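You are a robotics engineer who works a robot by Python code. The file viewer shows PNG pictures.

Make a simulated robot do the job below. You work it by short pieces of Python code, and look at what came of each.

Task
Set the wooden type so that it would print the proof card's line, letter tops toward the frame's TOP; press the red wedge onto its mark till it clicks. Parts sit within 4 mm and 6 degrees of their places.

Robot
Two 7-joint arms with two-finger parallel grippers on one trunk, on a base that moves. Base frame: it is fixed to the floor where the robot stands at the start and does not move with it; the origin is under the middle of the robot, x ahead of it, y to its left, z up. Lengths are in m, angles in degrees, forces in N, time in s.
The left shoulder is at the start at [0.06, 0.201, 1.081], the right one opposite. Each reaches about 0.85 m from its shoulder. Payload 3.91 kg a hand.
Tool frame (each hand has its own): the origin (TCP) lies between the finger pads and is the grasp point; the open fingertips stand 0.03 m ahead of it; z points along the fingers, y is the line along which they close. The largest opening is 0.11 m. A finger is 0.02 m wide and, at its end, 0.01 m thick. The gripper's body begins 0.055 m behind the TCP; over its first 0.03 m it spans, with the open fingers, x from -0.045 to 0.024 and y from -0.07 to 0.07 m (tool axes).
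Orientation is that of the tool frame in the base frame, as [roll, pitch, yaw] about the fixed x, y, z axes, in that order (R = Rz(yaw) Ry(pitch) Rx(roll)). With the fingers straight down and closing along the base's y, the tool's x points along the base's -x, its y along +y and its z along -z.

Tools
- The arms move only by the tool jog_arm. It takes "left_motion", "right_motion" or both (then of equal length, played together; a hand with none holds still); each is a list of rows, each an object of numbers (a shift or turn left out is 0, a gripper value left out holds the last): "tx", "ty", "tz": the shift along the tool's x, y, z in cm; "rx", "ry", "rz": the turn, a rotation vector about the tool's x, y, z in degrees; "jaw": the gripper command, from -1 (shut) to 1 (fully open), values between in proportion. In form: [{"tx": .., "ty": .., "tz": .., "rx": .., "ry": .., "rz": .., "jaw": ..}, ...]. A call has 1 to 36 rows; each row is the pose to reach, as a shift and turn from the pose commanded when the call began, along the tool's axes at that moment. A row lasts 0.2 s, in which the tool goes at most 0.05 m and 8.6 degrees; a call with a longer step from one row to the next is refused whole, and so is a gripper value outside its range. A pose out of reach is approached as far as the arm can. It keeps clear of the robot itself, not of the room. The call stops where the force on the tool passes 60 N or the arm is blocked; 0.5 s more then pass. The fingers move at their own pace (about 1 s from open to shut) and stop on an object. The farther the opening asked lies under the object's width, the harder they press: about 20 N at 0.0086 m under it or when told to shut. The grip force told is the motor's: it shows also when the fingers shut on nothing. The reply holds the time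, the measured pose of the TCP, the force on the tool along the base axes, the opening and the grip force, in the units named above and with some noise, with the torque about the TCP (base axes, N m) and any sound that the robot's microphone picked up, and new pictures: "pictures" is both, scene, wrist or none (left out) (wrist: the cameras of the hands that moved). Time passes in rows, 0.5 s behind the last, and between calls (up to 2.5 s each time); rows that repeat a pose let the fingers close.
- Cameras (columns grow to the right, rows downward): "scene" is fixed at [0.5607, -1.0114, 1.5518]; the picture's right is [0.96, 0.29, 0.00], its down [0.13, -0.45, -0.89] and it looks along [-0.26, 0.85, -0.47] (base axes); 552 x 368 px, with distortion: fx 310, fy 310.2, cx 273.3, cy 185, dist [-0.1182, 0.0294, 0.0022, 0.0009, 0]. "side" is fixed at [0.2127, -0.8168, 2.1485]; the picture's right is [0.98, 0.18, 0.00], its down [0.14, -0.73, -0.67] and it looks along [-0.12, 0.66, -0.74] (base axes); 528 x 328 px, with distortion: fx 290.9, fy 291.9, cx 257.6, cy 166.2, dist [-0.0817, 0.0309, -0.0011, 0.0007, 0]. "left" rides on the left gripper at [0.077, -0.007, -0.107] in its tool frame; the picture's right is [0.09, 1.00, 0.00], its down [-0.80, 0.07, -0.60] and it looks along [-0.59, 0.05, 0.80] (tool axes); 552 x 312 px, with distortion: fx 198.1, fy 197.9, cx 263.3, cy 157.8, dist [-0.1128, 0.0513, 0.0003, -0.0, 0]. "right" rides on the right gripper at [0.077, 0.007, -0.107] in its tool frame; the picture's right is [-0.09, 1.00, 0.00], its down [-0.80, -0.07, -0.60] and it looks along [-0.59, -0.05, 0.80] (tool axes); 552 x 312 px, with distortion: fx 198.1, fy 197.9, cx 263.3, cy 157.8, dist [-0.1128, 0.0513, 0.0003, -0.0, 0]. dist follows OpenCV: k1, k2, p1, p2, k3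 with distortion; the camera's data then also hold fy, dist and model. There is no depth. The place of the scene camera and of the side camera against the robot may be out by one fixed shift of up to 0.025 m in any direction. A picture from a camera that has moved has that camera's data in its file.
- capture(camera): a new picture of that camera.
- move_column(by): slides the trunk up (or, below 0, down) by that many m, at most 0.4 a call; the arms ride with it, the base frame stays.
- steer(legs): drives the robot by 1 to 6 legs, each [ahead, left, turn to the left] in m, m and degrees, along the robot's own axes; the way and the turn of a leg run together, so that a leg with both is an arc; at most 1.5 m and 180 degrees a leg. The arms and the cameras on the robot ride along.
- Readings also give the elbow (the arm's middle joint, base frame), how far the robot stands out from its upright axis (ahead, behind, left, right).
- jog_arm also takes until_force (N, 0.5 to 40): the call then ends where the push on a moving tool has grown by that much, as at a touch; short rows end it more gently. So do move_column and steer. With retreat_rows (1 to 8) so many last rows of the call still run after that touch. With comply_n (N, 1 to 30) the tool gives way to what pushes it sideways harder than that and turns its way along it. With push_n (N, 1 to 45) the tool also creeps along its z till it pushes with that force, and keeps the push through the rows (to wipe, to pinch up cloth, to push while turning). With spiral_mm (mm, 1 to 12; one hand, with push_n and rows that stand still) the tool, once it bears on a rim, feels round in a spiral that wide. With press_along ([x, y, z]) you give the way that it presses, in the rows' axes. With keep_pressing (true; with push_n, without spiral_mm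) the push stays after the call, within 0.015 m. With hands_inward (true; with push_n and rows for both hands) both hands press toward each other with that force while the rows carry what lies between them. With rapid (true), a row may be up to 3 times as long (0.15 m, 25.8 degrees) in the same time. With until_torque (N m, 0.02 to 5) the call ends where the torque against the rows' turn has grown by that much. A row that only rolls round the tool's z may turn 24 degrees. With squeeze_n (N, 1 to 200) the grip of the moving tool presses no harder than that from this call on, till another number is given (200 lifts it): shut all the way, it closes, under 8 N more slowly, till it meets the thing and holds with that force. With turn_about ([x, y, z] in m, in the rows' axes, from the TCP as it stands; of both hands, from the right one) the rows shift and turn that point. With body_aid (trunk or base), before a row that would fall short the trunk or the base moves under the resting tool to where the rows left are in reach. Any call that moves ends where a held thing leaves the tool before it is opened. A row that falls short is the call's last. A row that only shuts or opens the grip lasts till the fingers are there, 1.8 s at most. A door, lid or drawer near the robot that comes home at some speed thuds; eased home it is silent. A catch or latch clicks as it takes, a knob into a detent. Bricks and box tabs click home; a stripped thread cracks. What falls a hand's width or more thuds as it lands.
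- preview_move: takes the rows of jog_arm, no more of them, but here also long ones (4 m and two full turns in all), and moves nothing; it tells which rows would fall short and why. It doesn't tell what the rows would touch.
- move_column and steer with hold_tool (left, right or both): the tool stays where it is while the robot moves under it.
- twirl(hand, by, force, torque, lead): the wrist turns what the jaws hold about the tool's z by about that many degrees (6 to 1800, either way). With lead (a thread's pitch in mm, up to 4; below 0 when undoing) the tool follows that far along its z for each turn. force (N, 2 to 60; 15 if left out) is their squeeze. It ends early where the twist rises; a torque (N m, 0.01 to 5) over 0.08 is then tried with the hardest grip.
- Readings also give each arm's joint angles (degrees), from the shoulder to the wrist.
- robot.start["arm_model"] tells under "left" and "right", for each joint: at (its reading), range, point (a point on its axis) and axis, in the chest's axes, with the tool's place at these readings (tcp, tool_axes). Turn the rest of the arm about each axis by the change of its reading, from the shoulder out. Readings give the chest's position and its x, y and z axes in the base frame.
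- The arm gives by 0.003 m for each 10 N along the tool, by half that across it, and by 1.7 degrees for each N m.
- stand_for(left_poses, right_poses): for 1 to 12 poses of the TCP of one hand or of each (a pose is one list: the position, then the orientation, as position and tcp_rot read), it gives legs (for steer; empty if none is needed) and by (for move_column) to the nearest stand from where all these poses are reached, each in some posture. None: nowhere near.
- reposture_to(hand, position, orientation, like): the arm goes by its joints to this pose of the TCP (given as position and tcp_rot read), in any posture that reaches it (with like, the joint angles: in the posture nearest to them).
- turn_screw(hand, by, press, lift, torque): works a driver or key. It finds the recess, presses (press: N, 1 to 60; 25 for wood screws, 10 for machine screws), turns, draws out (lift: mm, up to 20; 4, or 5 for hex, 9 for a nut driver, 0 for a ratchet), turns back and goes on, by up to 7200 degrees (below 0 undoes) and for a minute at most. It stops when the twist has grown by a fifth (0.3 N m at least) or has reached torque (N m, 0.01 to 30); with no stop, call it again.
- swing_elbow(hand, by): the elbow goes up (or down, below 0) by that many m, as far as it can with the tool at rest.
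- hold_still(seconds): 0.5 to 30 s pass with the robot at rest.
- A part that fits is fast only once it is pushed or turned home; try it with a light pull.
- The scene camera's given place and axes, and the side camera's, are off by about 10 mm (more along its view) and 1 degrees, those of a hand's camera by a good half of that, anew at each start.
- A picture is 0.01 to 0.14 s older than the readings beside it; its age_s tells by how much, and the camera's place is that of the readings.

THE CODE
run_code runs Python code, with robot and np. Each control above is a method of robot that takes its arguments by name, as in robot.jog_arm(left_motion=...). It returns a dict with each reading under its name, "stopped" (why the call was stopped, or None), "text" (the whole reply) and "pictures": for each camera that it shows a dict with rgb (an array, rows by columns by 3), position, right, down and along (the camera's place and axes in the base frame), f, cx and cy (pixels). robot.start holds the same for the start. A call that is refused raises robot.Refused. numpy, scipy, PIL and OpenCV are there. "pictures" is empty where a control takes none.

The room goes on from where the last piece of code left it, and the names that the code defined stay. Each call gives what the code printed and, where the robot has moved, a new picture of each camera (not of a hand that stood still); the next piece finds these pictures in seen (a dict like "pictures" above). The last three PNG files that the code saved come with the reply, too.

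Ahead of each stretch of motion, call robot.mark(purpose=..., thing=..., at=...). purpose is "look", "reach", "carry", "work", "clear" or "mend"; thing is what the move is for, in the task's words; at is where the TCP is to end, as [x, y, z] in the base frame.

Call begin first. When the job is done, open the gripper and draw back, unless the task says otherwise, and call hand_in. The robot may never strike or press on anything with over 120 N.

Request:
begin()

```text
The code runs in /workdir/runs/start0.
t: 0.0
left_position: [0.4044, 0.267, 1.1231]
left_tcp_rot: [-180.0, -0.1, -179.9]
left_force: [0.1, -0.3, 0.6]
left_wrist_torque: [0.0, 0.01, -0.02]
left_grip_width: 0.1101
left_grip_force: 0.0
left_joint angles: [-3.6, 7.1, 0.4, 97.7, -20.6, 77.4, 8.9]
left_elbow: [0.1032, 0.3146, 1.3978]
right_position: [0.3082, -0.0207, 1.0515]
right_tcp_rot: [179.9, -0.1, -180.0]
right_force: [0.1, 0.1, -0.3]
right_wrist_torque: [-0.02, 0.03, 0.0]
right_grip_width: 0.11
right_grip_force: 0.1
right_joint angles: [-49.9, 19.4, -8.3, 114.5, -13.9, 60.6, 50.1]
right_elbow: [0.1309, -0.2288, 1.4091]
trunk travel left (down, up): [-0.525, 0.065]
robot x, y, heading: [-0.0036, -0.0029, -0.0]
stands out: [0.449, 0.287, 0.38, 0.304]
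chest position: [0.0025, 0.0013, 1.0813]
chest axes: [[1.0, 0.0, -0.0013], [0.0, 1.0, -0.0006], [0.0013, 0.0006, 1.0]]
at 0 s; pictures: scene, right, left, side
```

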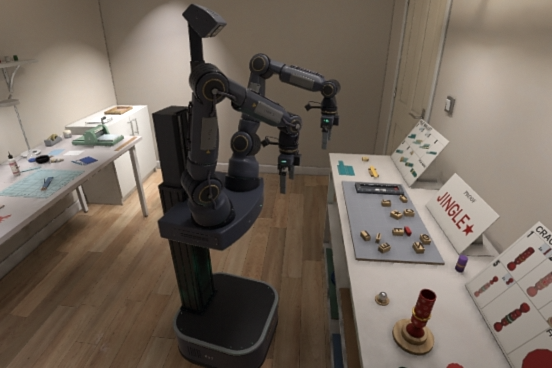

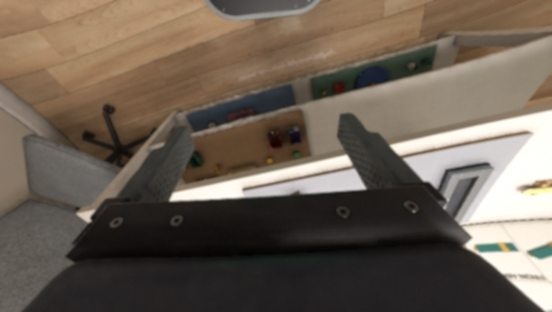

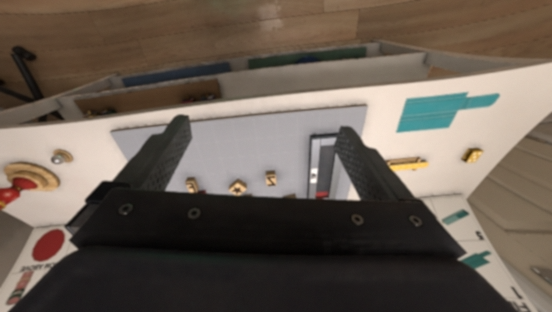

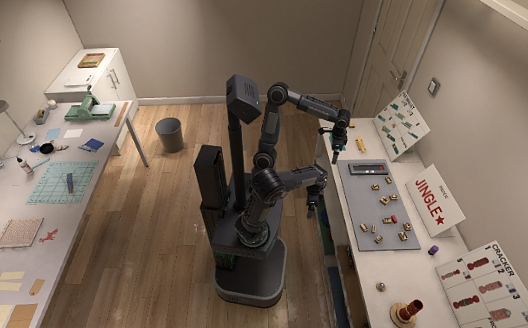

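```python
import cv2, os
from PIL import Image
print(robot.start.keys())
for k,v in robot.start['pictures'].items():
    print(k, {a:(b if a!='rgb' else b.shape) for a,b in v.items()})
print(robot.start['arm_model'])
def crop(p, box, s, name):
    im=Image.fromarray(p['rgb'] if isinstance(p,dict) else p).crop(box)
    im=im.resize((int(im.width*s),int(im.height*s)),Image.LANCZOS); im.save(name)
P=robot.start['pictures']
crop(P['scene'],(320,140,520,300),6,'a.png')
crop(P['side'],(320,130,480,280),6,'b.png')
crop(P['left'],(100,80,460,230),3,'c.png')
```

```text
dict_keys(['stopped', 'text', 't', 'left_position', 'left_tcp_rot', 'left_force', 'left_wrist_torque', 'left_grip_width', 'left_grip_force', 'left_joint angles', 'left_elbow', 'right_position', 'right_tcp_rot', 'right_force', 'right_wrist_torque', 'right_grip_width', 'right_grip_force', 'right_joint angles', 'right_elbow', 'trunk travel left (down, up)', 'robot x, y, heading', 'stands out', 'chest position', 'chest axes', 'pictures', 'arm_model'])
scene {'position': array([ 0.5607, -1.0114,  1.5518]), 'right': array([0.9572, 0.2894, 0.    ]), 'down': array([ 0.1346, -0.4452, -0.8853]), 'along': array([-0.2562,  0.8474, -0.4651]), 'f': 310.0, 'cx': 273.3, 'cy': 185.0, 'fy': 310.2, 'dist': array([-0.1182,  0.0294,  0.0022,  0.0009,  0.    ]), 'model': 'radial', 'age_s': 0.099, 'rgb': (368, 552, 3)}
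right {'position': array([ 0.2311, -0.0137,  1.1576]), 'right': array([ 0.0889,  0.996 , -0.0019]), 'down': array([ 0.8018, -0.0704,  0.5933]), 'along': array([ 0.5909, -0.0543, -0.805 ]), 'f': 198.1, 'cx': 263.3, 'cy': 157.8, 'fy': 197.9, 'dist': array([-0.1128,  0.0513,  0.0003, -0.    ,  0.    ]), 'model': 'radial', 'age_s': 0.116, 'rgb': (312, 552, 3)}
left {'position': array([0.3258, 0.2608, 1.2301]), 'right': array([-0.0882,  0.9961, -0.001 ]), 'down': array([0.8011, 0.0715, 0.5944]), 'along': array([ 0.5921,  0.0516, -0.8042]), 'f': 198.1, 'cx': 263.3, 'cy': 157.8, 'fy': 197.9, 'dist': array([-0.1128,  0.0513,  0.0003, -0.    ,  0.    ]), 'model': 'radial', 'age_s': 0.122, 'rgb': (312, 552, 3)}
side {'position': array([ 0.2127, -0.8168,  2.1485]), 'right': array([0.983 , 0.1837, 0.    ]), 'down': array([ 0.1367, -0.7315, -0.668 ]), 'along': array([-0.1227,  0.6566, -0.7442]), 'f': 290.9, 'cx': 257.6, 'cy': 166.2, 'fy': 291.9, 'dist': array([-0.0817,  0.0309, -0.0011,  0.0007,  0.    ]), 'model': 'radial', 'age_s': 0.121, 'rgb': (328, 528, 3)}
{'left': {'at': [-3.6, 7.12, 0.4, 97.69, -20.56, 77.44, 8.9], 'range': [[-129.0, 129.0], [-84.0, 118.0], [-147.0, 147.0], [2.0, 152.0], [-164.0, 164.0], [-115.0, 115.0], [-172.0, 172.0]], 'point': [[0.0588, 0.1457, -0.1508], [0.0586, 0.2008, 0.0004], [0.0711, 0.2345, 0.0952], [0.1001, 0.3132, 0.3165], [0.1964, 0.2981, 0.2949], [0.4011, 0.2661, 0.2491], [0.4012, 0.2661, 0.1791]], 'axis': [[-0.0012, 0.3424, 0.9396], [0.0632, 0.9377, -0.3416], [-0.1226, -0.3324, -0.9351], [0.07, 0.937, -0.3423], [-0.9647, 0.151, 0.216], [0.1548, 0.9879, 0.0007], [-0.0016, -0.0005, 1.0]], 'slides': [False, False, False, False, False, False, False], 'tcp': [0.4014, 0.2662, 0.0441], 'tool_axes': [[-1.0, 0.0, -0.0016], [0.0, 1.0, 0.0005], [0.0016, 0.0005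, -1.0]]}, 'right': {'at': [-49.93, 19.42, -8.3, 114.45, -13.89, 60.63, 50.14], 'range': [[-129.0, 129.0], [-84.0, 118.0], [-147.0, 147.0], [2.0, 152.0], [-164.0, 164.0], [-115.0, 115.0], [-172.0, 172.0]], 'point': [[0.0588, -0.1467, -0.151], [0.0586, -0.202, 0.0002], [0.0802, -0.2106, 0.0989], [0.1306, -0.2307, 0.3292], [0.1864, -0.1639, 0.2803], [0.3051, -0.0219, 0.1766], [0.3052, -0.0219, 0.1066]], 'axis': [[0.0012, 0.3434, -0.9392], [-0.7655, 0.6046, 0.2201], [0.2129, -0.0849, 0.9734], [-0.6698, 0.7126, 0.2086], [0.5594, 0.6691, -0.4892], [-0.7675, 0.6411, -0.0008], [0.0015, 0.0006, -1.0]], 'slides': [False, False, False, False, False, False, False], 'tcp': [0.3054, -0.0218, -0.0284], 'tool_axes': [[-1.0, 0.0002, -0.0015], [0.0002, 1.0, 0.0006], [0.0015, 0.0006, -1.0]]}}
at 0 s; pictures: a.png, b.png, c.png
```

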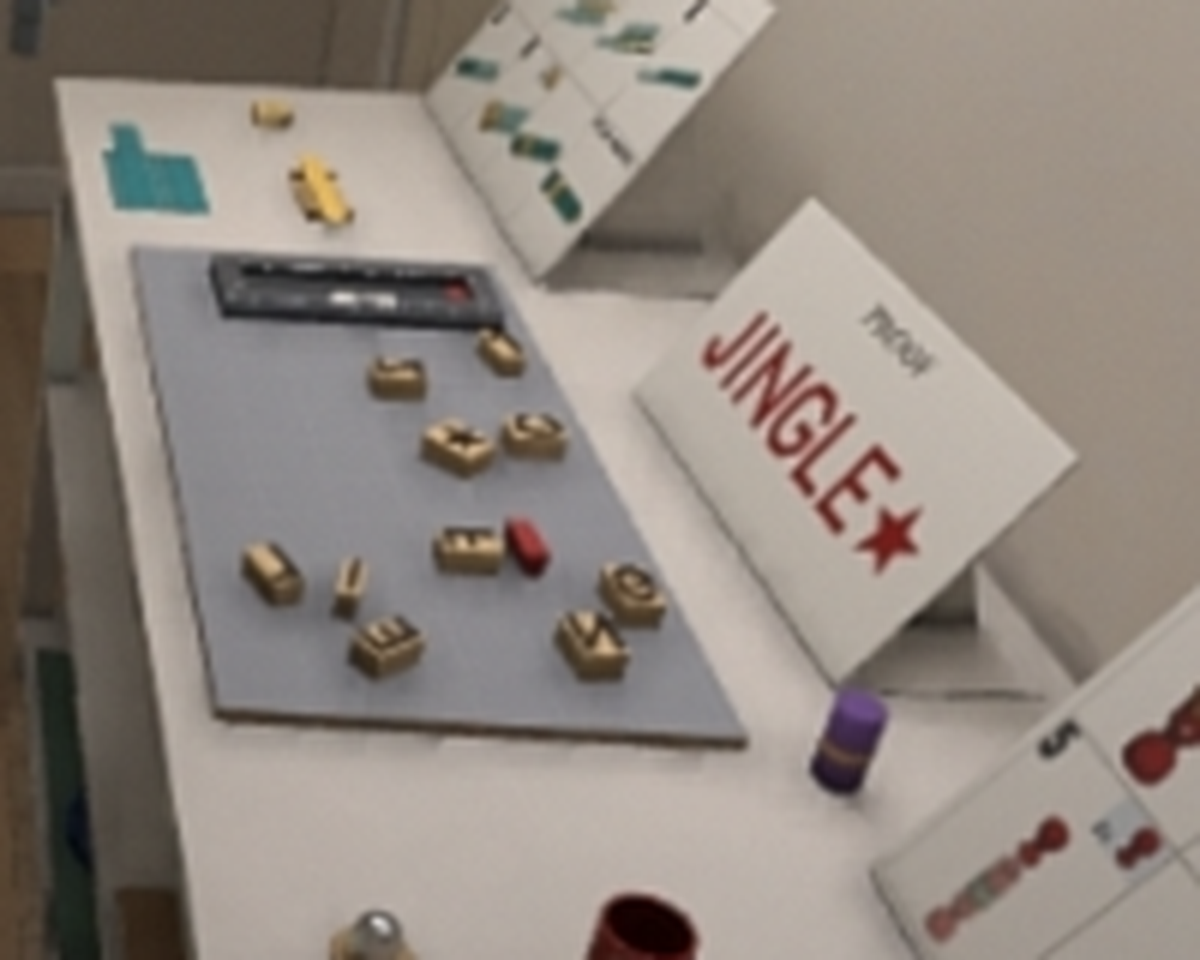

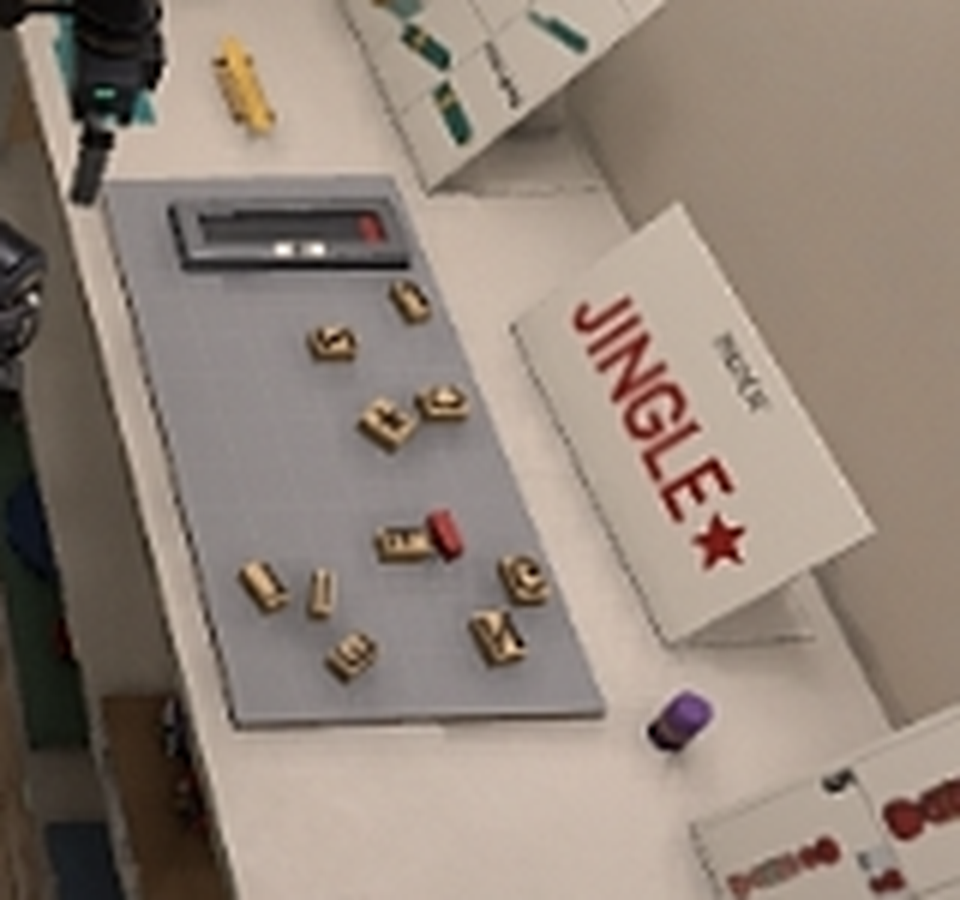

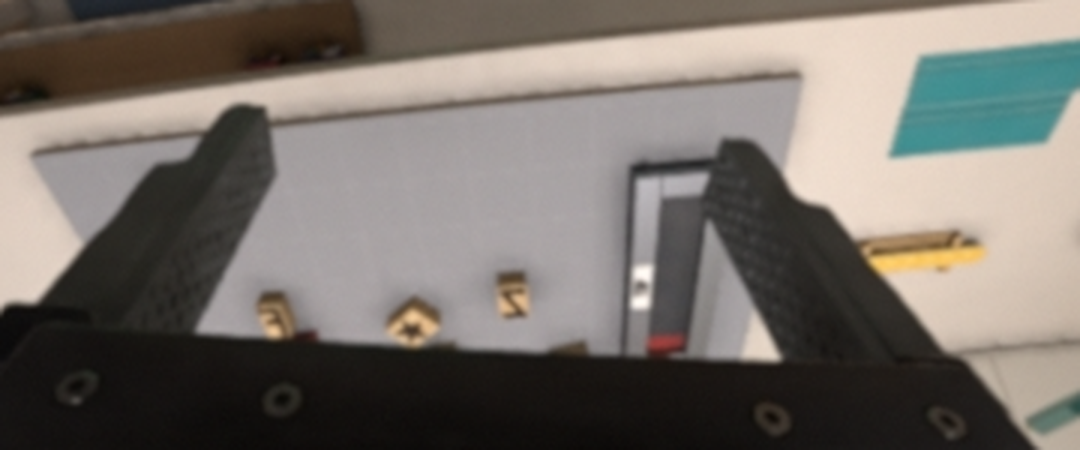

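```python
from scipy.spatial.transform import Rotation as Rot
from scipy.optimize import least_squares
def K(p): return np.array([[p['f'],0,p['cx']],[0,p['fy'],p['cy']],[0,0,1.]])
def Rc(p): return np.array([p['right'],p['down'],p['along']])
def ray(p,uv):
    uv=np.array(uv,float).reshape(-1,1,2)
    n=cv2.undistortPointsIter(uv,K(p),np.array(p['dist']),None,None,(cv2.TERM_CRITERIA_COUNT|cv2.TERM_CRITERIA_EPS,50,1e-9)).reshape(-1,2)
    d=np.c_[n,np.ones(len(n))]@Rc(p)
    return d/np.linalg.norm(d,axis=1,keepdims=True)
def proj(p,X):
    X=np.array(X,float).reshape(-1,3)
    c=(X-p['position'])@Rc(p).T
    x=c[:,0]/c[:,2]; y=c[:,1]/c[:,2]; r2=x*x+y*y
    k1,k2,p1,p2,k3=p['dist']
    f=1+k1*r2+k2*r2*r2+k3*r2**3
    xd=x*f+2*p1*x*y+p2*(r2+2*x*x); yd=y*f+p1*(r2+2*y*y)+2*p2*x*y
    return np.c_[xd*p['f']+p['cx'],yd*p['fy']+p['cy']]
def onz(p,uv,z):
    d=ray(p,uv); t=(z-p['position'][2])/d[:,2]
    return p['position']+d*t[:,None]
def tri(obs):
    A=np.zeros((3,3));b=np.zeros(3)
    for p,uv in obs:
        d=ray(p,uv)[0];M=np.eye(3)-np.outer(d,d);A+=M;b+=M@p['position']
    X=np.linalg.solve(A,b)
    return X,[np.round(proj(p,X)[0]-np.array(uv),1) for p,uv in obs]
def avg(cam,n=8):
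    ps=[]
    for i in range(n):
        r=robot.capture(camera=cam)
        ps.append(r['pictures'][cam])
    p=dict(ps[-1]); p['rgb']=np.clip(np.mean([q['rgb'].astype(float) for q in ps],0)+.5,0,255).astype(np.uint8)
    for k in ['position','right','down','along']:
        p[k]=np.mean([q[k] for q in ps],0)
    return p
S0=avg('scene');D0=avg('side');L0=avg('left',4);R0=avg('right',4)
def uvc(u,v,box,s): return ((u+.5)/s-.5+box[0],(v+.5)/s-.5+box[1])
bs=(320,140);bd=(320,130);bl=(100,80)
for name,a,b,c in [('near left',(133,249),(103,181),(802,74)),('near right',(217,712),(236,720),(33,153)),('far right',(747,738),(603,711),None),('far left',(492,266),(393,176),None),
   ('N?',(397,368),(332,338),(512,299)),('star',(460,437),(388,416),(413,329)),('F',(468,538),(403,538),(277,321)),('TOP',(363,299),(300,248),(641,288))]:
    o=[(S0,uvc(*a,bs,6)),(D0,uvc(*b,bd,6))]
    print(name,tri(o))
    if c: print('    ',tri(o+[(L0,uvc(*c,bl,3))]))
def ortho(p,x0,x1,y0,y1,z,res):
    # picture up = +x, picture right = -y  (true view from above)
    xs=np.arange(x1,x0,-res);ys=np.arange(y1,y0,-res)
    Y,X=np.meshgrid(ys,xs)
    uv=proj(p,np.c_[X.ravel(),Y.ravel(),np.full(X.size,z)]).astype(np.float32)
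    return cv2.remap(p['rgb'],uv[:,0].reshape(X.shape),uv[:,1].reshape(X.shape),cv2.INTER_CUBIC)
crop(S0,(335,170,455,275),9,'a.png')
crop(D0,(330,150,430,260),9,'b.png')
```

```text
near left (array([0.48222144, 0.53580791, 0.7853554 ]), [array([-0.4,  0.1]), array([ 0.3, -0.1])])
     (array([0.47867631, 0.52644765, 0.78881748]), [array([-1.1,  0.2]), array([-0.1,  0.5]), array([1.1, 3.2])])
near right (array([ 0.59977639, -0.07218844,  0.77588991]), [array([ 0.1, -0. ]), array([-0.,  0.])])
     (array([ 0.59136483, -0.10011287,  0.80716104]), [array([-1.7, -2.1]), array([0.1, 2.1]), array([2.6, 1.9])])
far right (array([ 0.92397199, -0.00725254,  0.77251846]), [array([-1.1,  0.3]), array([ 0.8, -0.1])])
far left (array([0.80245856, 0.6101857 , 0.77891305]), [array([-0.8,  0.3]), array([ 0.7, -0.2])])
N? (array([0.70701351, 0.34392086, 0.80554527]), [array([-0.9,  0.3]), array([ 0.8, -0.2])])
     (array([0.70046795, 0.31753466, 0.82396247]), [array([-1.6, -0.5]), array([0.9, 1.2]), array([1.5, 1. ])])
star (array([0.753613  , 0.25906314, 0.80171637]), [array([-0.7,  0.2]), array([ 0.6, -0.1])])
     (array([0.74413445, 0.22672742, 0.82703542]), [array([-1.5, -1.1]), array([0.9, 1.6]), array([1.6, 0.6])])
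F (array([0.75229474, 0.11942175, 0.80529225]), [array([-0.7,  0.2]), array([ 0.6, -0.1])])
     (array([0.74410242, 0.09449385, 0.82788247]), [array([-1.4, -1.2]), array([0.9, 1.4]), array([1.2, 0.3])])
TOP (array([0.68247051, 0.45924768, 0.8045184 ]), [array([-0.6,  0.2]), array([ 0.5, -0.1])])
     (array([0.67802706, 0.43537707, 0.82008133]), [array([-1. , -0.5]), array([0.8, 1. ]), array([1.4, 0.4])])
at 0 s; pictures: a.png, b.png
```

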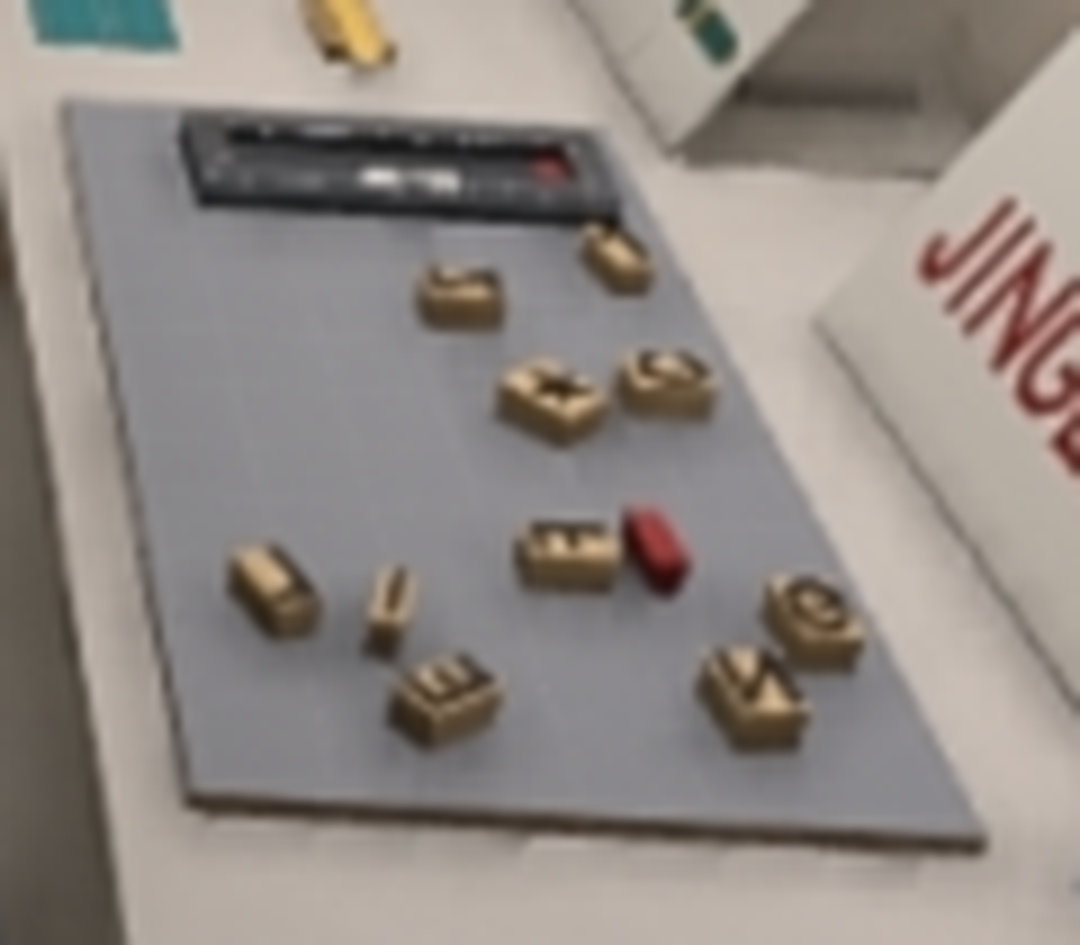

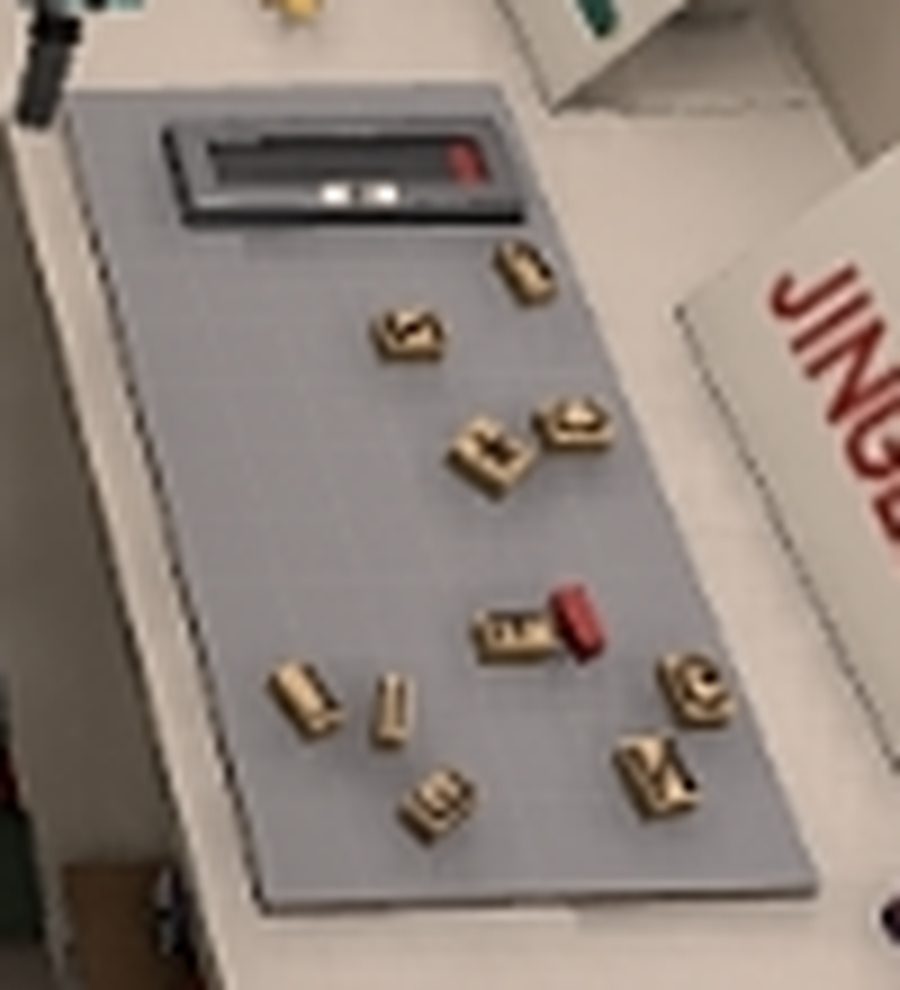

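```python
for z in (0.1,0.2,0.3): print(z,onz(R0,[(260,19),(215,10),(310,10)],z))
for z in (0.79,0.80,0.81):
    print(z, onz(L0,[(10,128),(250,97),(500,66)],z).round(3).tolist(), onz(R0,[(90,213),(250,175),(540,114)],z).round(3).tolist())
# correspondences between the two hand cameras
crop(R0,(0,0,552,312),2,'a.png'); crop(L0,(0,0,552,312),2,'b.png')
ims=[ortho(p,0.42,1.0,-0.2,0.7,z,0.001) for p,z in ((D0,0.80),(L0,0.82))]
Image.fromarray(np.vstack(ims)).save('c.png')
```

```text
0.1 [[ 0.23062314 -0.0306571   0.1       ]
 [ 0.17701281 -0.22587434  0.1       ]
 [ 0.21456608  0.19335607  0.1       ]]
0.2 [[ 0.23066822 -0.02905374  0.2       ]
 [ 0.18212696 -0.20581247  0.2       ]
 [ 0.21612943  0.17377815  0.2       ]]
0.3 [[ 0.23071331 -0.02745038  0.3       ]
 [ 0.1872411  -0.1857506   0.3       ]
 [ 0.21769277  0.15420023  0.3       ]]
0.79 [[0.612, -0.369, 0.79], [0.481, 0.244, 0.79], [0.364, 0.766, 0.79]] [[0.668, -0.601, 0.79], [0.551, -0.076, 0.79], [0.441, 0.523, 0.79]]
0.8 [[0.606, -0.355, 0.8], [0.478, 0.244, 0.8], [0.363, 0.755, 0.8]] [[0.656, -0.585, 0.8], [0.542, -0.074, 0.8], [0.435, 0.508, 0.8]]
0.81 [[0.599, -0.341, 0.81], [0.474, 0.245, 0.81], [0.363, 0.743, 0.81]] [[0.645, -0.569, 0.81], [0.533, -0.072, 0.81], [0.429, 0.494, 0.81]]
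at 0 s; pictures: a.png, b.png, c.png
```

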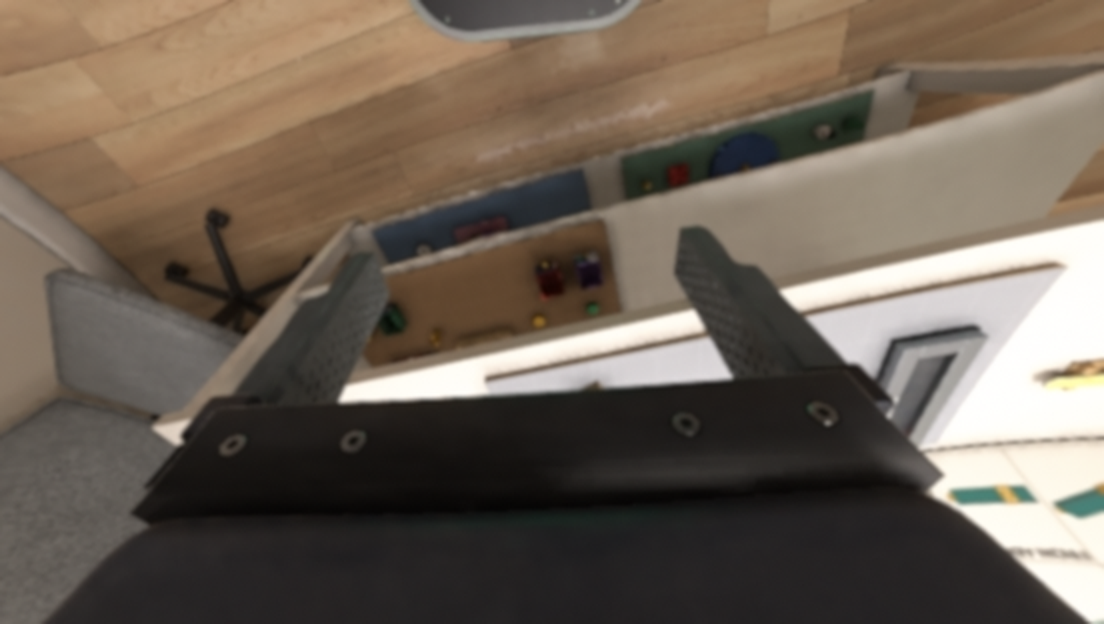

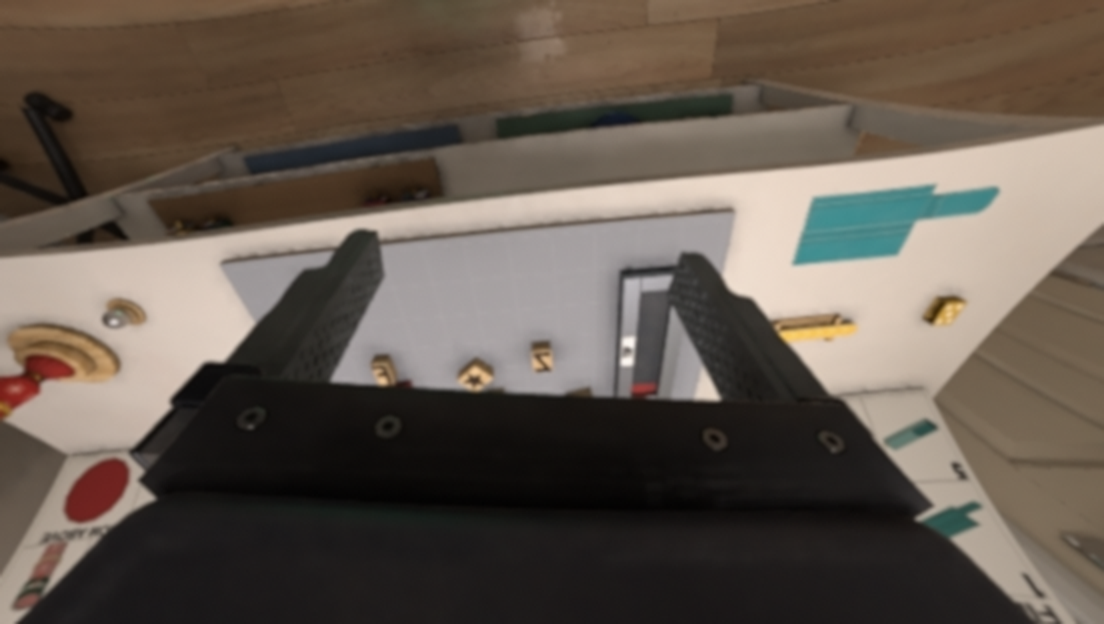

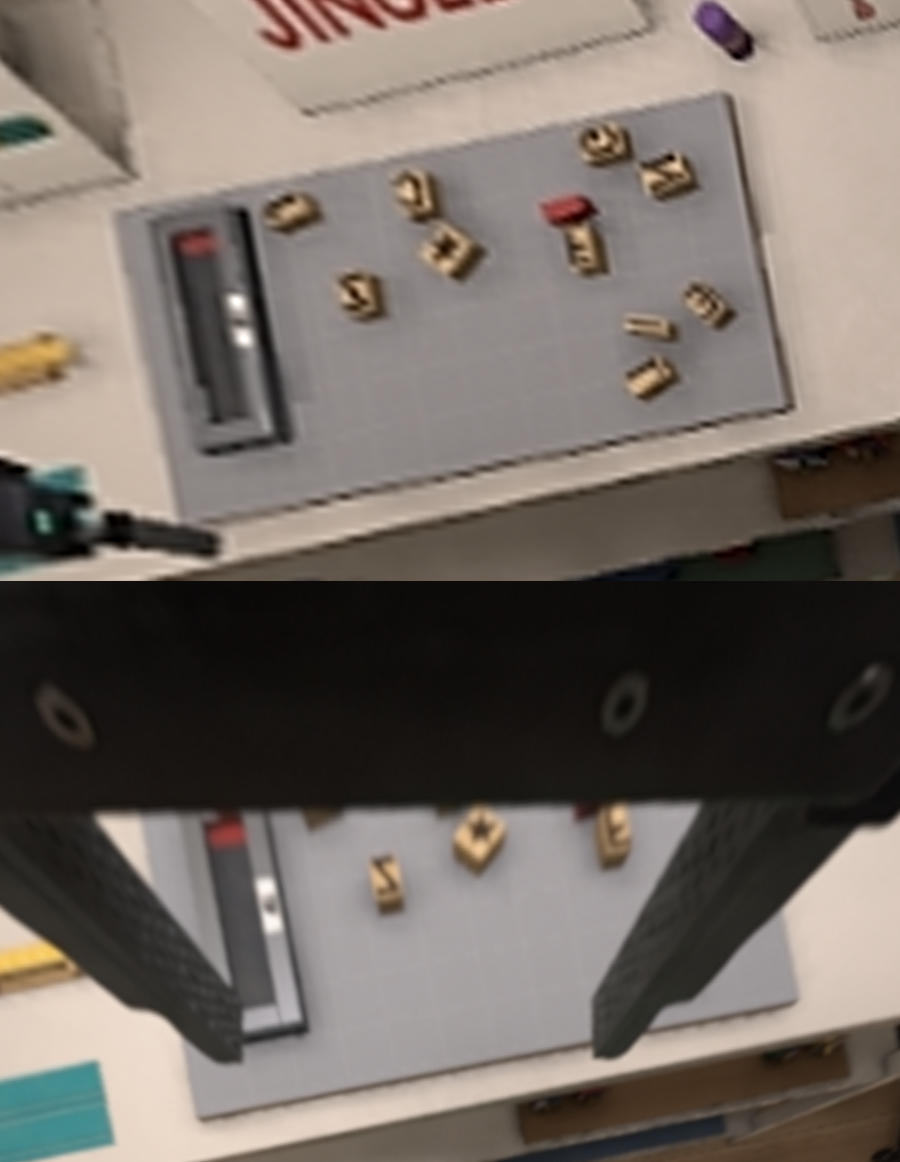

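```python
TH=np.radians(11.8)
def uv2xy(u,v,th=None):
    th=TH if th is None else th
    return np.array([u*np.cos(th)-v*np.sin(th),u*np.sin(th)+v*np.cos(th)])
poses=[[*uv2xy(u,v),0.84,180,0,180+11.8] for u,v in [(0.83,0.31),(0.65,0.31),(0.855,-0.11),(0.81,-0.165),(0.62,-0.12),(0.86,0.21)]]
print(robot.stand_for(left_poses=poses)['text'])
tgt=uv2xy(0.23,-0.115); d=tgt-np.array([-0.0036,-0.0029])
a,l=uv2xy(d[0],d[1],-TH/2)
print(a,l)
robot.mark(purpose="reach",thing="wooden type on the bench",at=[float(x) for x in (*uv2xy(0.23+0.408,-0.115+0.27),1.123)])
r=robot.steer(legs=[[float(a),float(l),11.8]])
print(r['text'])
last=r
```

```text
legs: [[0.225, 0.0, 0.0], [0.0, 0.0, -15.0]]
by: 0.0
0.24448181816578834 -0.08823395547020256
t: 2.2
left_position: [0.5967, 0.2846, 1.1232]
left_tcp_rot: [-179.9, -0.1, -168.0]
left_force: [-0.2, 0.4, 0.5]
left_wrist_torque: [0.01, 0.01, -0.02]
left_grip_width: 0.1101
left_grip_force: 0.1
left_joint angles: [-3.6, 7.2, 0.4, 97.6, -20.5, 77.5, 8.9]
left_elbow: [0.2911, 0.2671, 1.3964]
right_position: [0.5614, -0.0158, 1.0518]
right_tcp_rot: [-179.9, -0.3, -167.9]
right_force: [-0.6, 0.0, 0.1]
right_wrist_torque: [0.0, 0.0, 0.01]
right_grip_width: 0.11
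right_grip_force: 0.0
right_joint angles: [-49.9, 19.5, -8.3, 114.4, -13.8, 60.7, 50.1]
right_elbow: [0.4298, -0.2542, 1.4079]
trunk travel left (down, up): [-0.525, 0.065]
robot x, y, heading: [0.2545, -0.0603, 12.1]
stands out: [0.45, 0.287, 0.38, 0.304]
chest position: [0.2581, -0.0592, 1.0808]
chest axes: [[0.978, 0.2087, -0.0016], [-0.2087, 0.978, -0.0005], [0.0015, 0.0009, 1.0]]
at 2 s; pictures: scene, right, left, side
```

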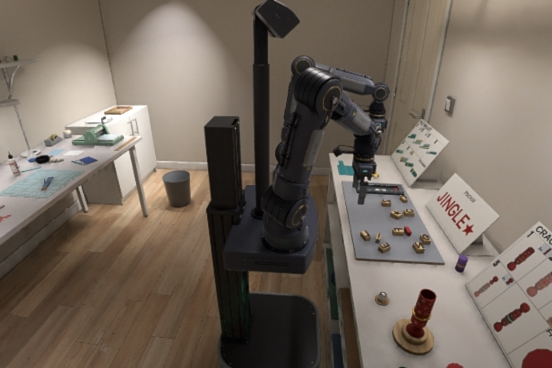

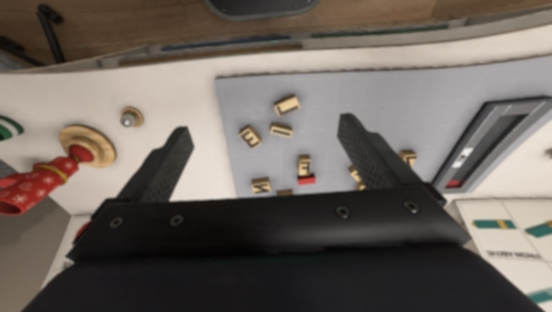

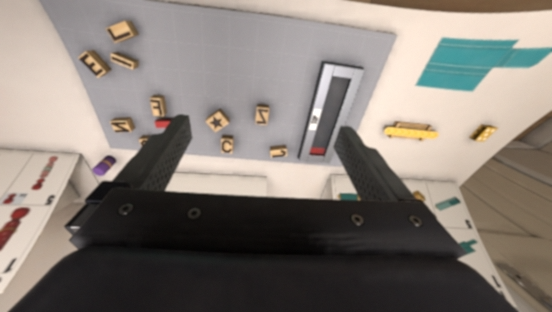

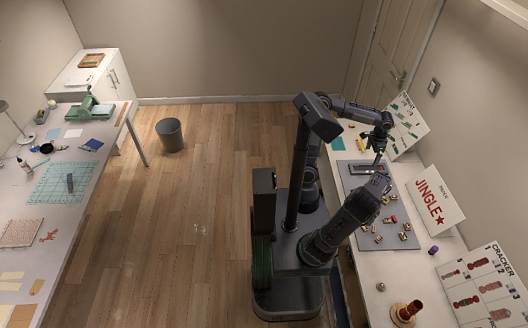

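```python
L1=avg('left',10);R1=avg('right',10)
print(L1['position'],R1['position'])
def b2w(u,v): return uv2xy(u,v)
def w2b(X):
    X=np.array(X,float); c,s=np.cos(TH),np.sin(TH)
    o=X.copy(); o[...,0]=X[...,0]*c+X[...,1]*s; o[...,1]=-X[...,0]*s+X[...,1]*c; return o
def B2W(X):
    X=np.array(X,float); c,s=np.cos(TH),np.sin(TH)
    o=X.copy(); o[...,0]=X[...,0]*c-X[...,1]*s; o[...,1]=X[...,0]*s+X[...,1]*c; return o
def orthob(p,u0,u1,v0,v1,z,res,grid=None):
    us=u1-np.arange(int(round((u1-u0)/res)))*res; vs=v1-np.arange(int(round((v1-v0)/res)))*res
    V,U=np.meshgrid(vs,us)
    uv=proj(p,B2W(np.c_[U.ravel(),V.ravel(),np.full(U.size,z)])).astype(np.float32)
    im=cv2.remap(p['rgb'],uv[:,0].reshape(U.shape),uv[:,1].reshape(U.shape),cv2.INTER_CUBIC)
    if grid:
        for u in np.arange(np.ceil(u0/grid)*grid,u1,grid):
            y=int(round((u1-u)/res)); cv2.line(im,(0,y),(8,y),(0,0,255),1); cv2.putText(im,'%.2f'%u,(10,y+4),0,0.4,(0,0,255),1)
        for v in np.arange(np.ceil(v0/grid)*grid,v1,grid):
            x=int(round((v1-v)/res)); cv2.line(im,(x,0),(x,8),(0,0,255),1); cv2.putText(im,'%.2f'%v,(x-14,20),0,0.4,(0,0,255),1)
    return im
def sharp(im,s,a=1.0):
    f=im.astype(np.float32); return np.clip(f+a*(f-cv2.GaussianBlur(f,(0,0),s)),0,255).astype(np.uint8)
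Image.fromarray(sharp(orthob(L1,0.53,0.92,-0.25,0.42,0.825,0.0005,0.05),5)).save('a.png')
Image.fromarray(sharp(orthob(R1,0.53,0.92,-0.25,0.42,0.825,0.0005,0.05),5)).save('b.png')
crop(L1,(60,0,400,180),4,'c.png')
```

```text
[0.5223 0.2625 1.2318] [ 0.4853 -0.0258  1.1581]
at 2 s; pictures: a.png, b.png, c.png
```

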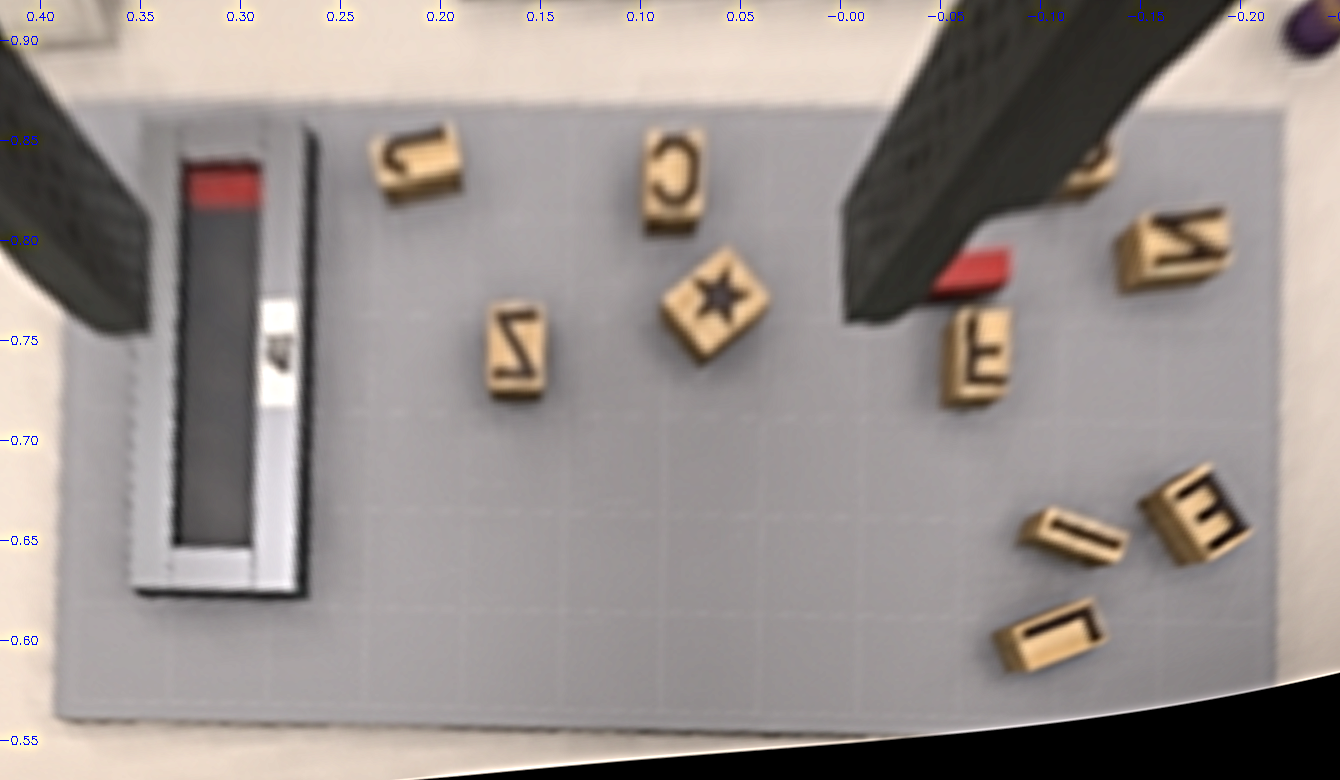

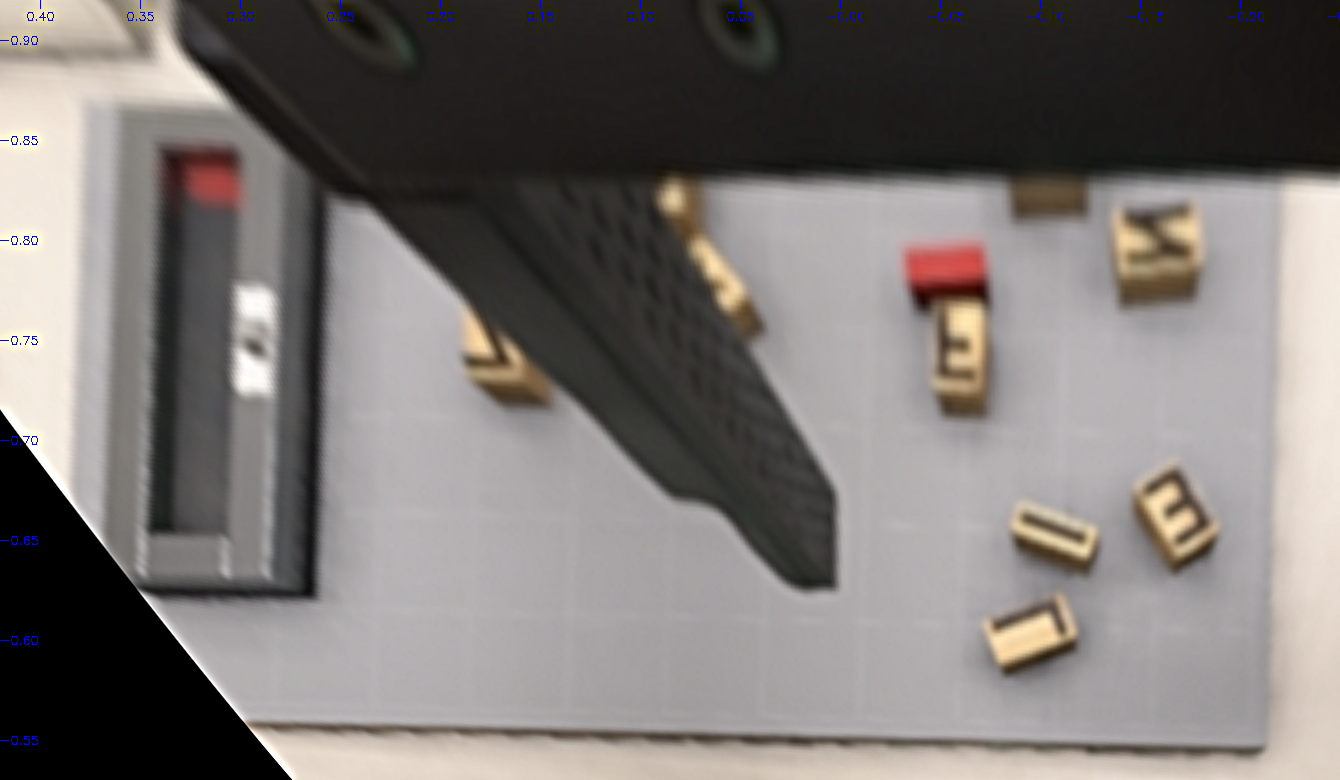

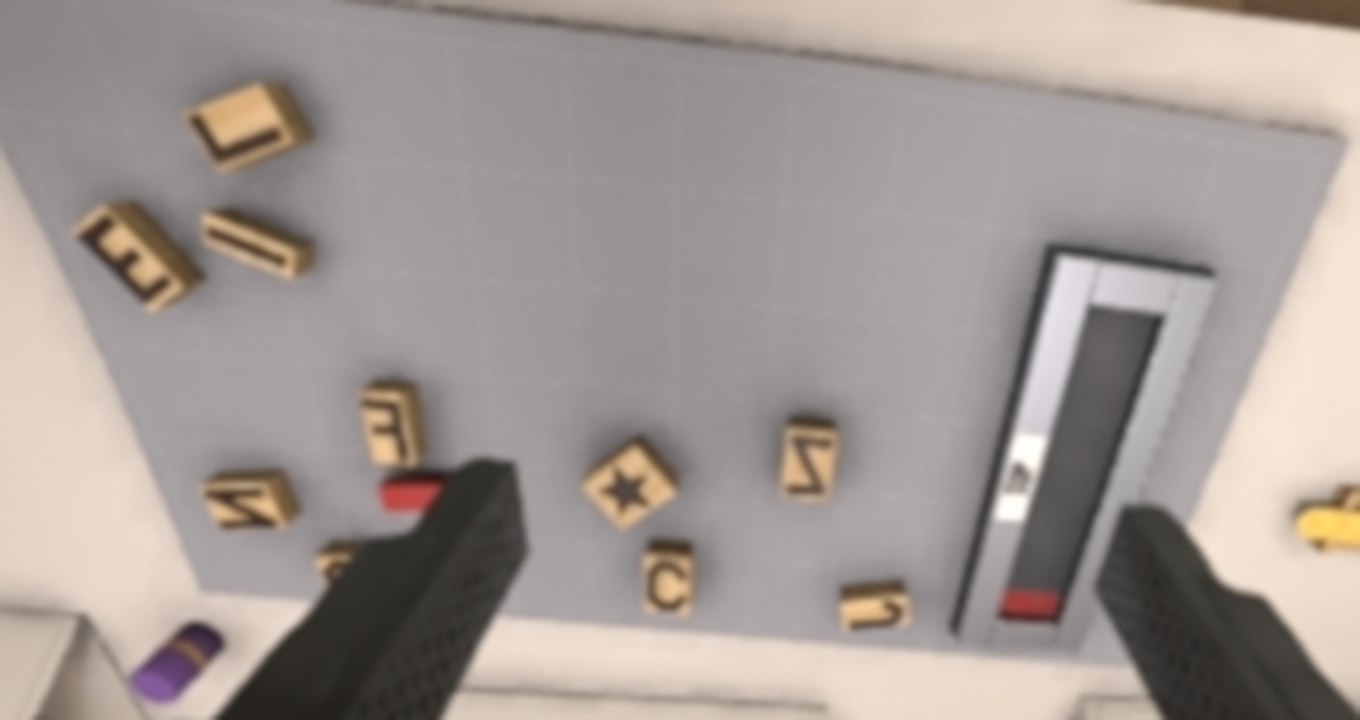

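```python
from scipy.spatial.transform import Slerp
from scipy.interpolate import PchipInterpolator
last=r
def pose_of(r,h='left'):
    return np.array(r[h+'_position'],float), Rot.from_euler('xyz',r[h+'_tcp_rot'],degrees=True).as_matrix()
D=np.diag([-1.,1,-1])
def Rpsi(psi): return Rot.from_euler('z',TH+np.radians(psi)).as_matrix()@D
def psi_of(R):
    M=R@D; return (np.degrees(np.arctan2(M[1,0]-M[0,1],M[0,0]+M[1,1])-TH)+180)%360-180
def jaw(w): return float(np.clip(w/0.055-1,-1,1))
def state(r=None,h='left'):
    p,R=pose_of(r or last,h); return np.r_[w2b(p),psi_of(R)]
def mkrows(Q,h='left',jaws=None,r=None,level=True):
    # Q: rows of (u,v,z,psi) in bench axes
    p0,R0=pose_of(r or last,h); rows=[]
    tilt=Rot.from_matrix(Rpsi(psi_of(R0)).T@R0).as_rotvec()
    for i,q in enumerate(Q):
        t=R0.T@(B2W(q[:3])-p0)*100
        k=min(1,(i+1)/min(len(Q),4)) if level else 0
        Rt=Rpsi(q[3])@Rot.from_rotvec(tilt*(1-k)).as_matrix()
        rv=Rot.from_matrix(R0.T@Rt).as_rotvec(degrees=True)
        row=dict(tx=float(t[0]),ty=float(t[1]),tz=float(t[2]),rx=float(rv[0]),ry=float(rv[1]),rz=float(rv[2]))
        if jaws is not None and jaws[i] is not None: row['jaw']=float(jaws[i])
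        rows.append(row)
    return rows
def spline(W,vmax=0.04,wmax=7.8,n=None,ease=2.0):
    # W: waypoints (u,v,z,psi) incl. the start; returns evenly paced rows with eased ends
    W=np.array(W,float)
    d=np.maximum(np.linalg.norm(np.diff(W[:,:3],axis=0),axis=1)/vmax,np.abs(np.diff(W[:,3]))/wmax)
    s=np.r_[0,np.cumsum(np.maximum(d,1e-3))]
    f=PchipInterpolator(s,W) if len(W)>2 else (lambda x:W[0]+(W[1]-W[0])*(np.asarray(x)/s[-1])[:,None])
    ss=np.linspace(0,s[-1],800); P=f(ss)
    c=np.r_[0,np.cumsum(np.maximum(np.linalg.norm(np.diff(P[:,:3],axis=0),axis=1)/vmax,np.abs(np.diff(P[:,3]))/wmax)+1e-9)]
    N=n or max(2,int(np.ceil(c[-1]+ease)))
    t=np.linspace(0,N,N*50+1); e=min(ease,N/2)
    vel=np.minimum(1,np.minimum(t,N-t)/e); pos=np.cumsum(vel); pos=pos/pos[-1]*c[-1]
    return f(np.interp(pos[50::50],c,ss))
def show(r,h='left'):
    print('stopped:',r['stopped'],'| state',np.round(state(r,h),4),'rot',r[h+'_tcp_rot'],'F',r[h+'_force'],'T',r[h+'_wrist_torque'],'w',r[h+'_grip_width'],'gf',r[h+'_grip_force'],'q',r[h+'_joint angles'])
    for l in r['text'].split('\n'):
        if not l.startswith(('left_','right_','t:','trunk','robot x','stands','chest')): print('   >',l)
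VIEWS={}
def snap(name,n=8):
    p=avg('left',n); VIEWS[name]=p; return p
c=robot.capture(camera='left'); print(c.keys())
sl=state(); sr=state(h='right'); print(sl,sr)
QL=spline([sl,[0.725,0.19,0.985,4]],n=9)
QR=spline([sr,[0.45,-0.40,1.08,sr[3]]],n=9)
rl=mkrows(QL); rr=mkrows(QR,'right')
print(robot.preview_move(left_motion=rl,right_motion=rr)['text'])
```

```text
dict_keys(['stopped', 'text', 'taken', 'pictures'])
[0.64228975 0.15656286 1.1232     0.20008727] [ 0.54630511 -0.13027019  1.0518      0.3002618 ]
every row is in reach
at 2 s; pictures: scene, side
```

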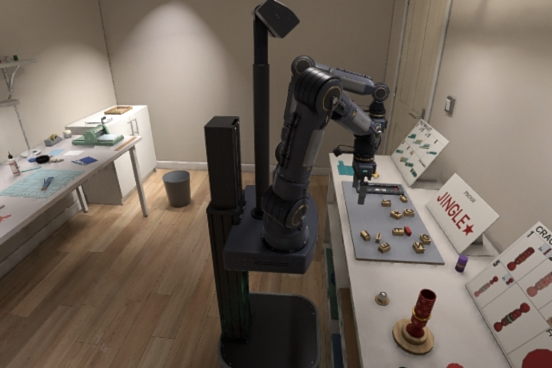

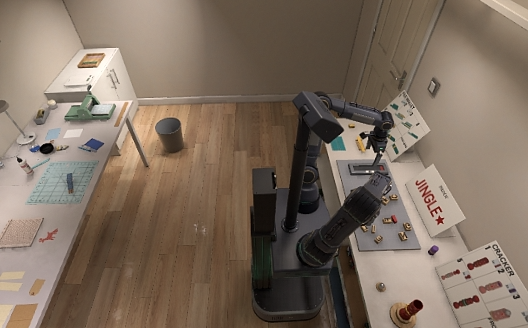

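```python
VIEWS.update(L0=L0,L1=L1)
def mark(p,t,q): robot.mark(purpose=p,thing=t,at=[float(x) for x in B2W(np.array(q[:3],float))])
QL=spline([sl,[0.72,0.222,0.985,3]],n=9)
mark('reach','type block J',[0.84,0.21,0.845])
last=robot.jog_arm(left_motion=mkrows(QL),right_motion=mkrows(QR,'right'))
show(last);show(last,'right')
L2=snap('L2',10)
Image.fromarray(sharp(orthob(L2,0.60,0.90,0.0,0.40,0.825,0.0003,0.02),5)).save('a.png')
crop(L2,(150,0,400,200),5,'b.png')
```

```text
stopped: None | state [0.7172 0.2225 0.9863 2.9   ] rot [179.9, 0.0, -165.3] F [-0.1, -0.4, -0.8] T [-0.02, -0.01, 0.0] w 0.1101 gf 0.1 q [7.6, 27.5, -5.2, 91.5, -20.4, 58.4, 0.9]
   > left joints allow a turn about the tool's z of: [190.0, -230.0]
   > right joints allow a turn about the tool's z of: [270.0, -230.0]
stopped: None | state [ 0.45   -0.4011  1.0778  0.4   ] rot [-180.0, -0.1, -167.8] F [0.8, -0.2, -0.3] T [-0.01, 0.03, -0.05] w 0.11 gf 0.1 q [-34.0, -30.5, -24.0, 131.7, -31.7, 82.9, 19.2]
   > left joints allow a turn about the tool's z of: [190.0, -230.0]
   > right joints allow a turn about the tool's z of: [270.0, -230.0]
at 5 s; pictures: scene, right, left, side, a.png, b.png
```

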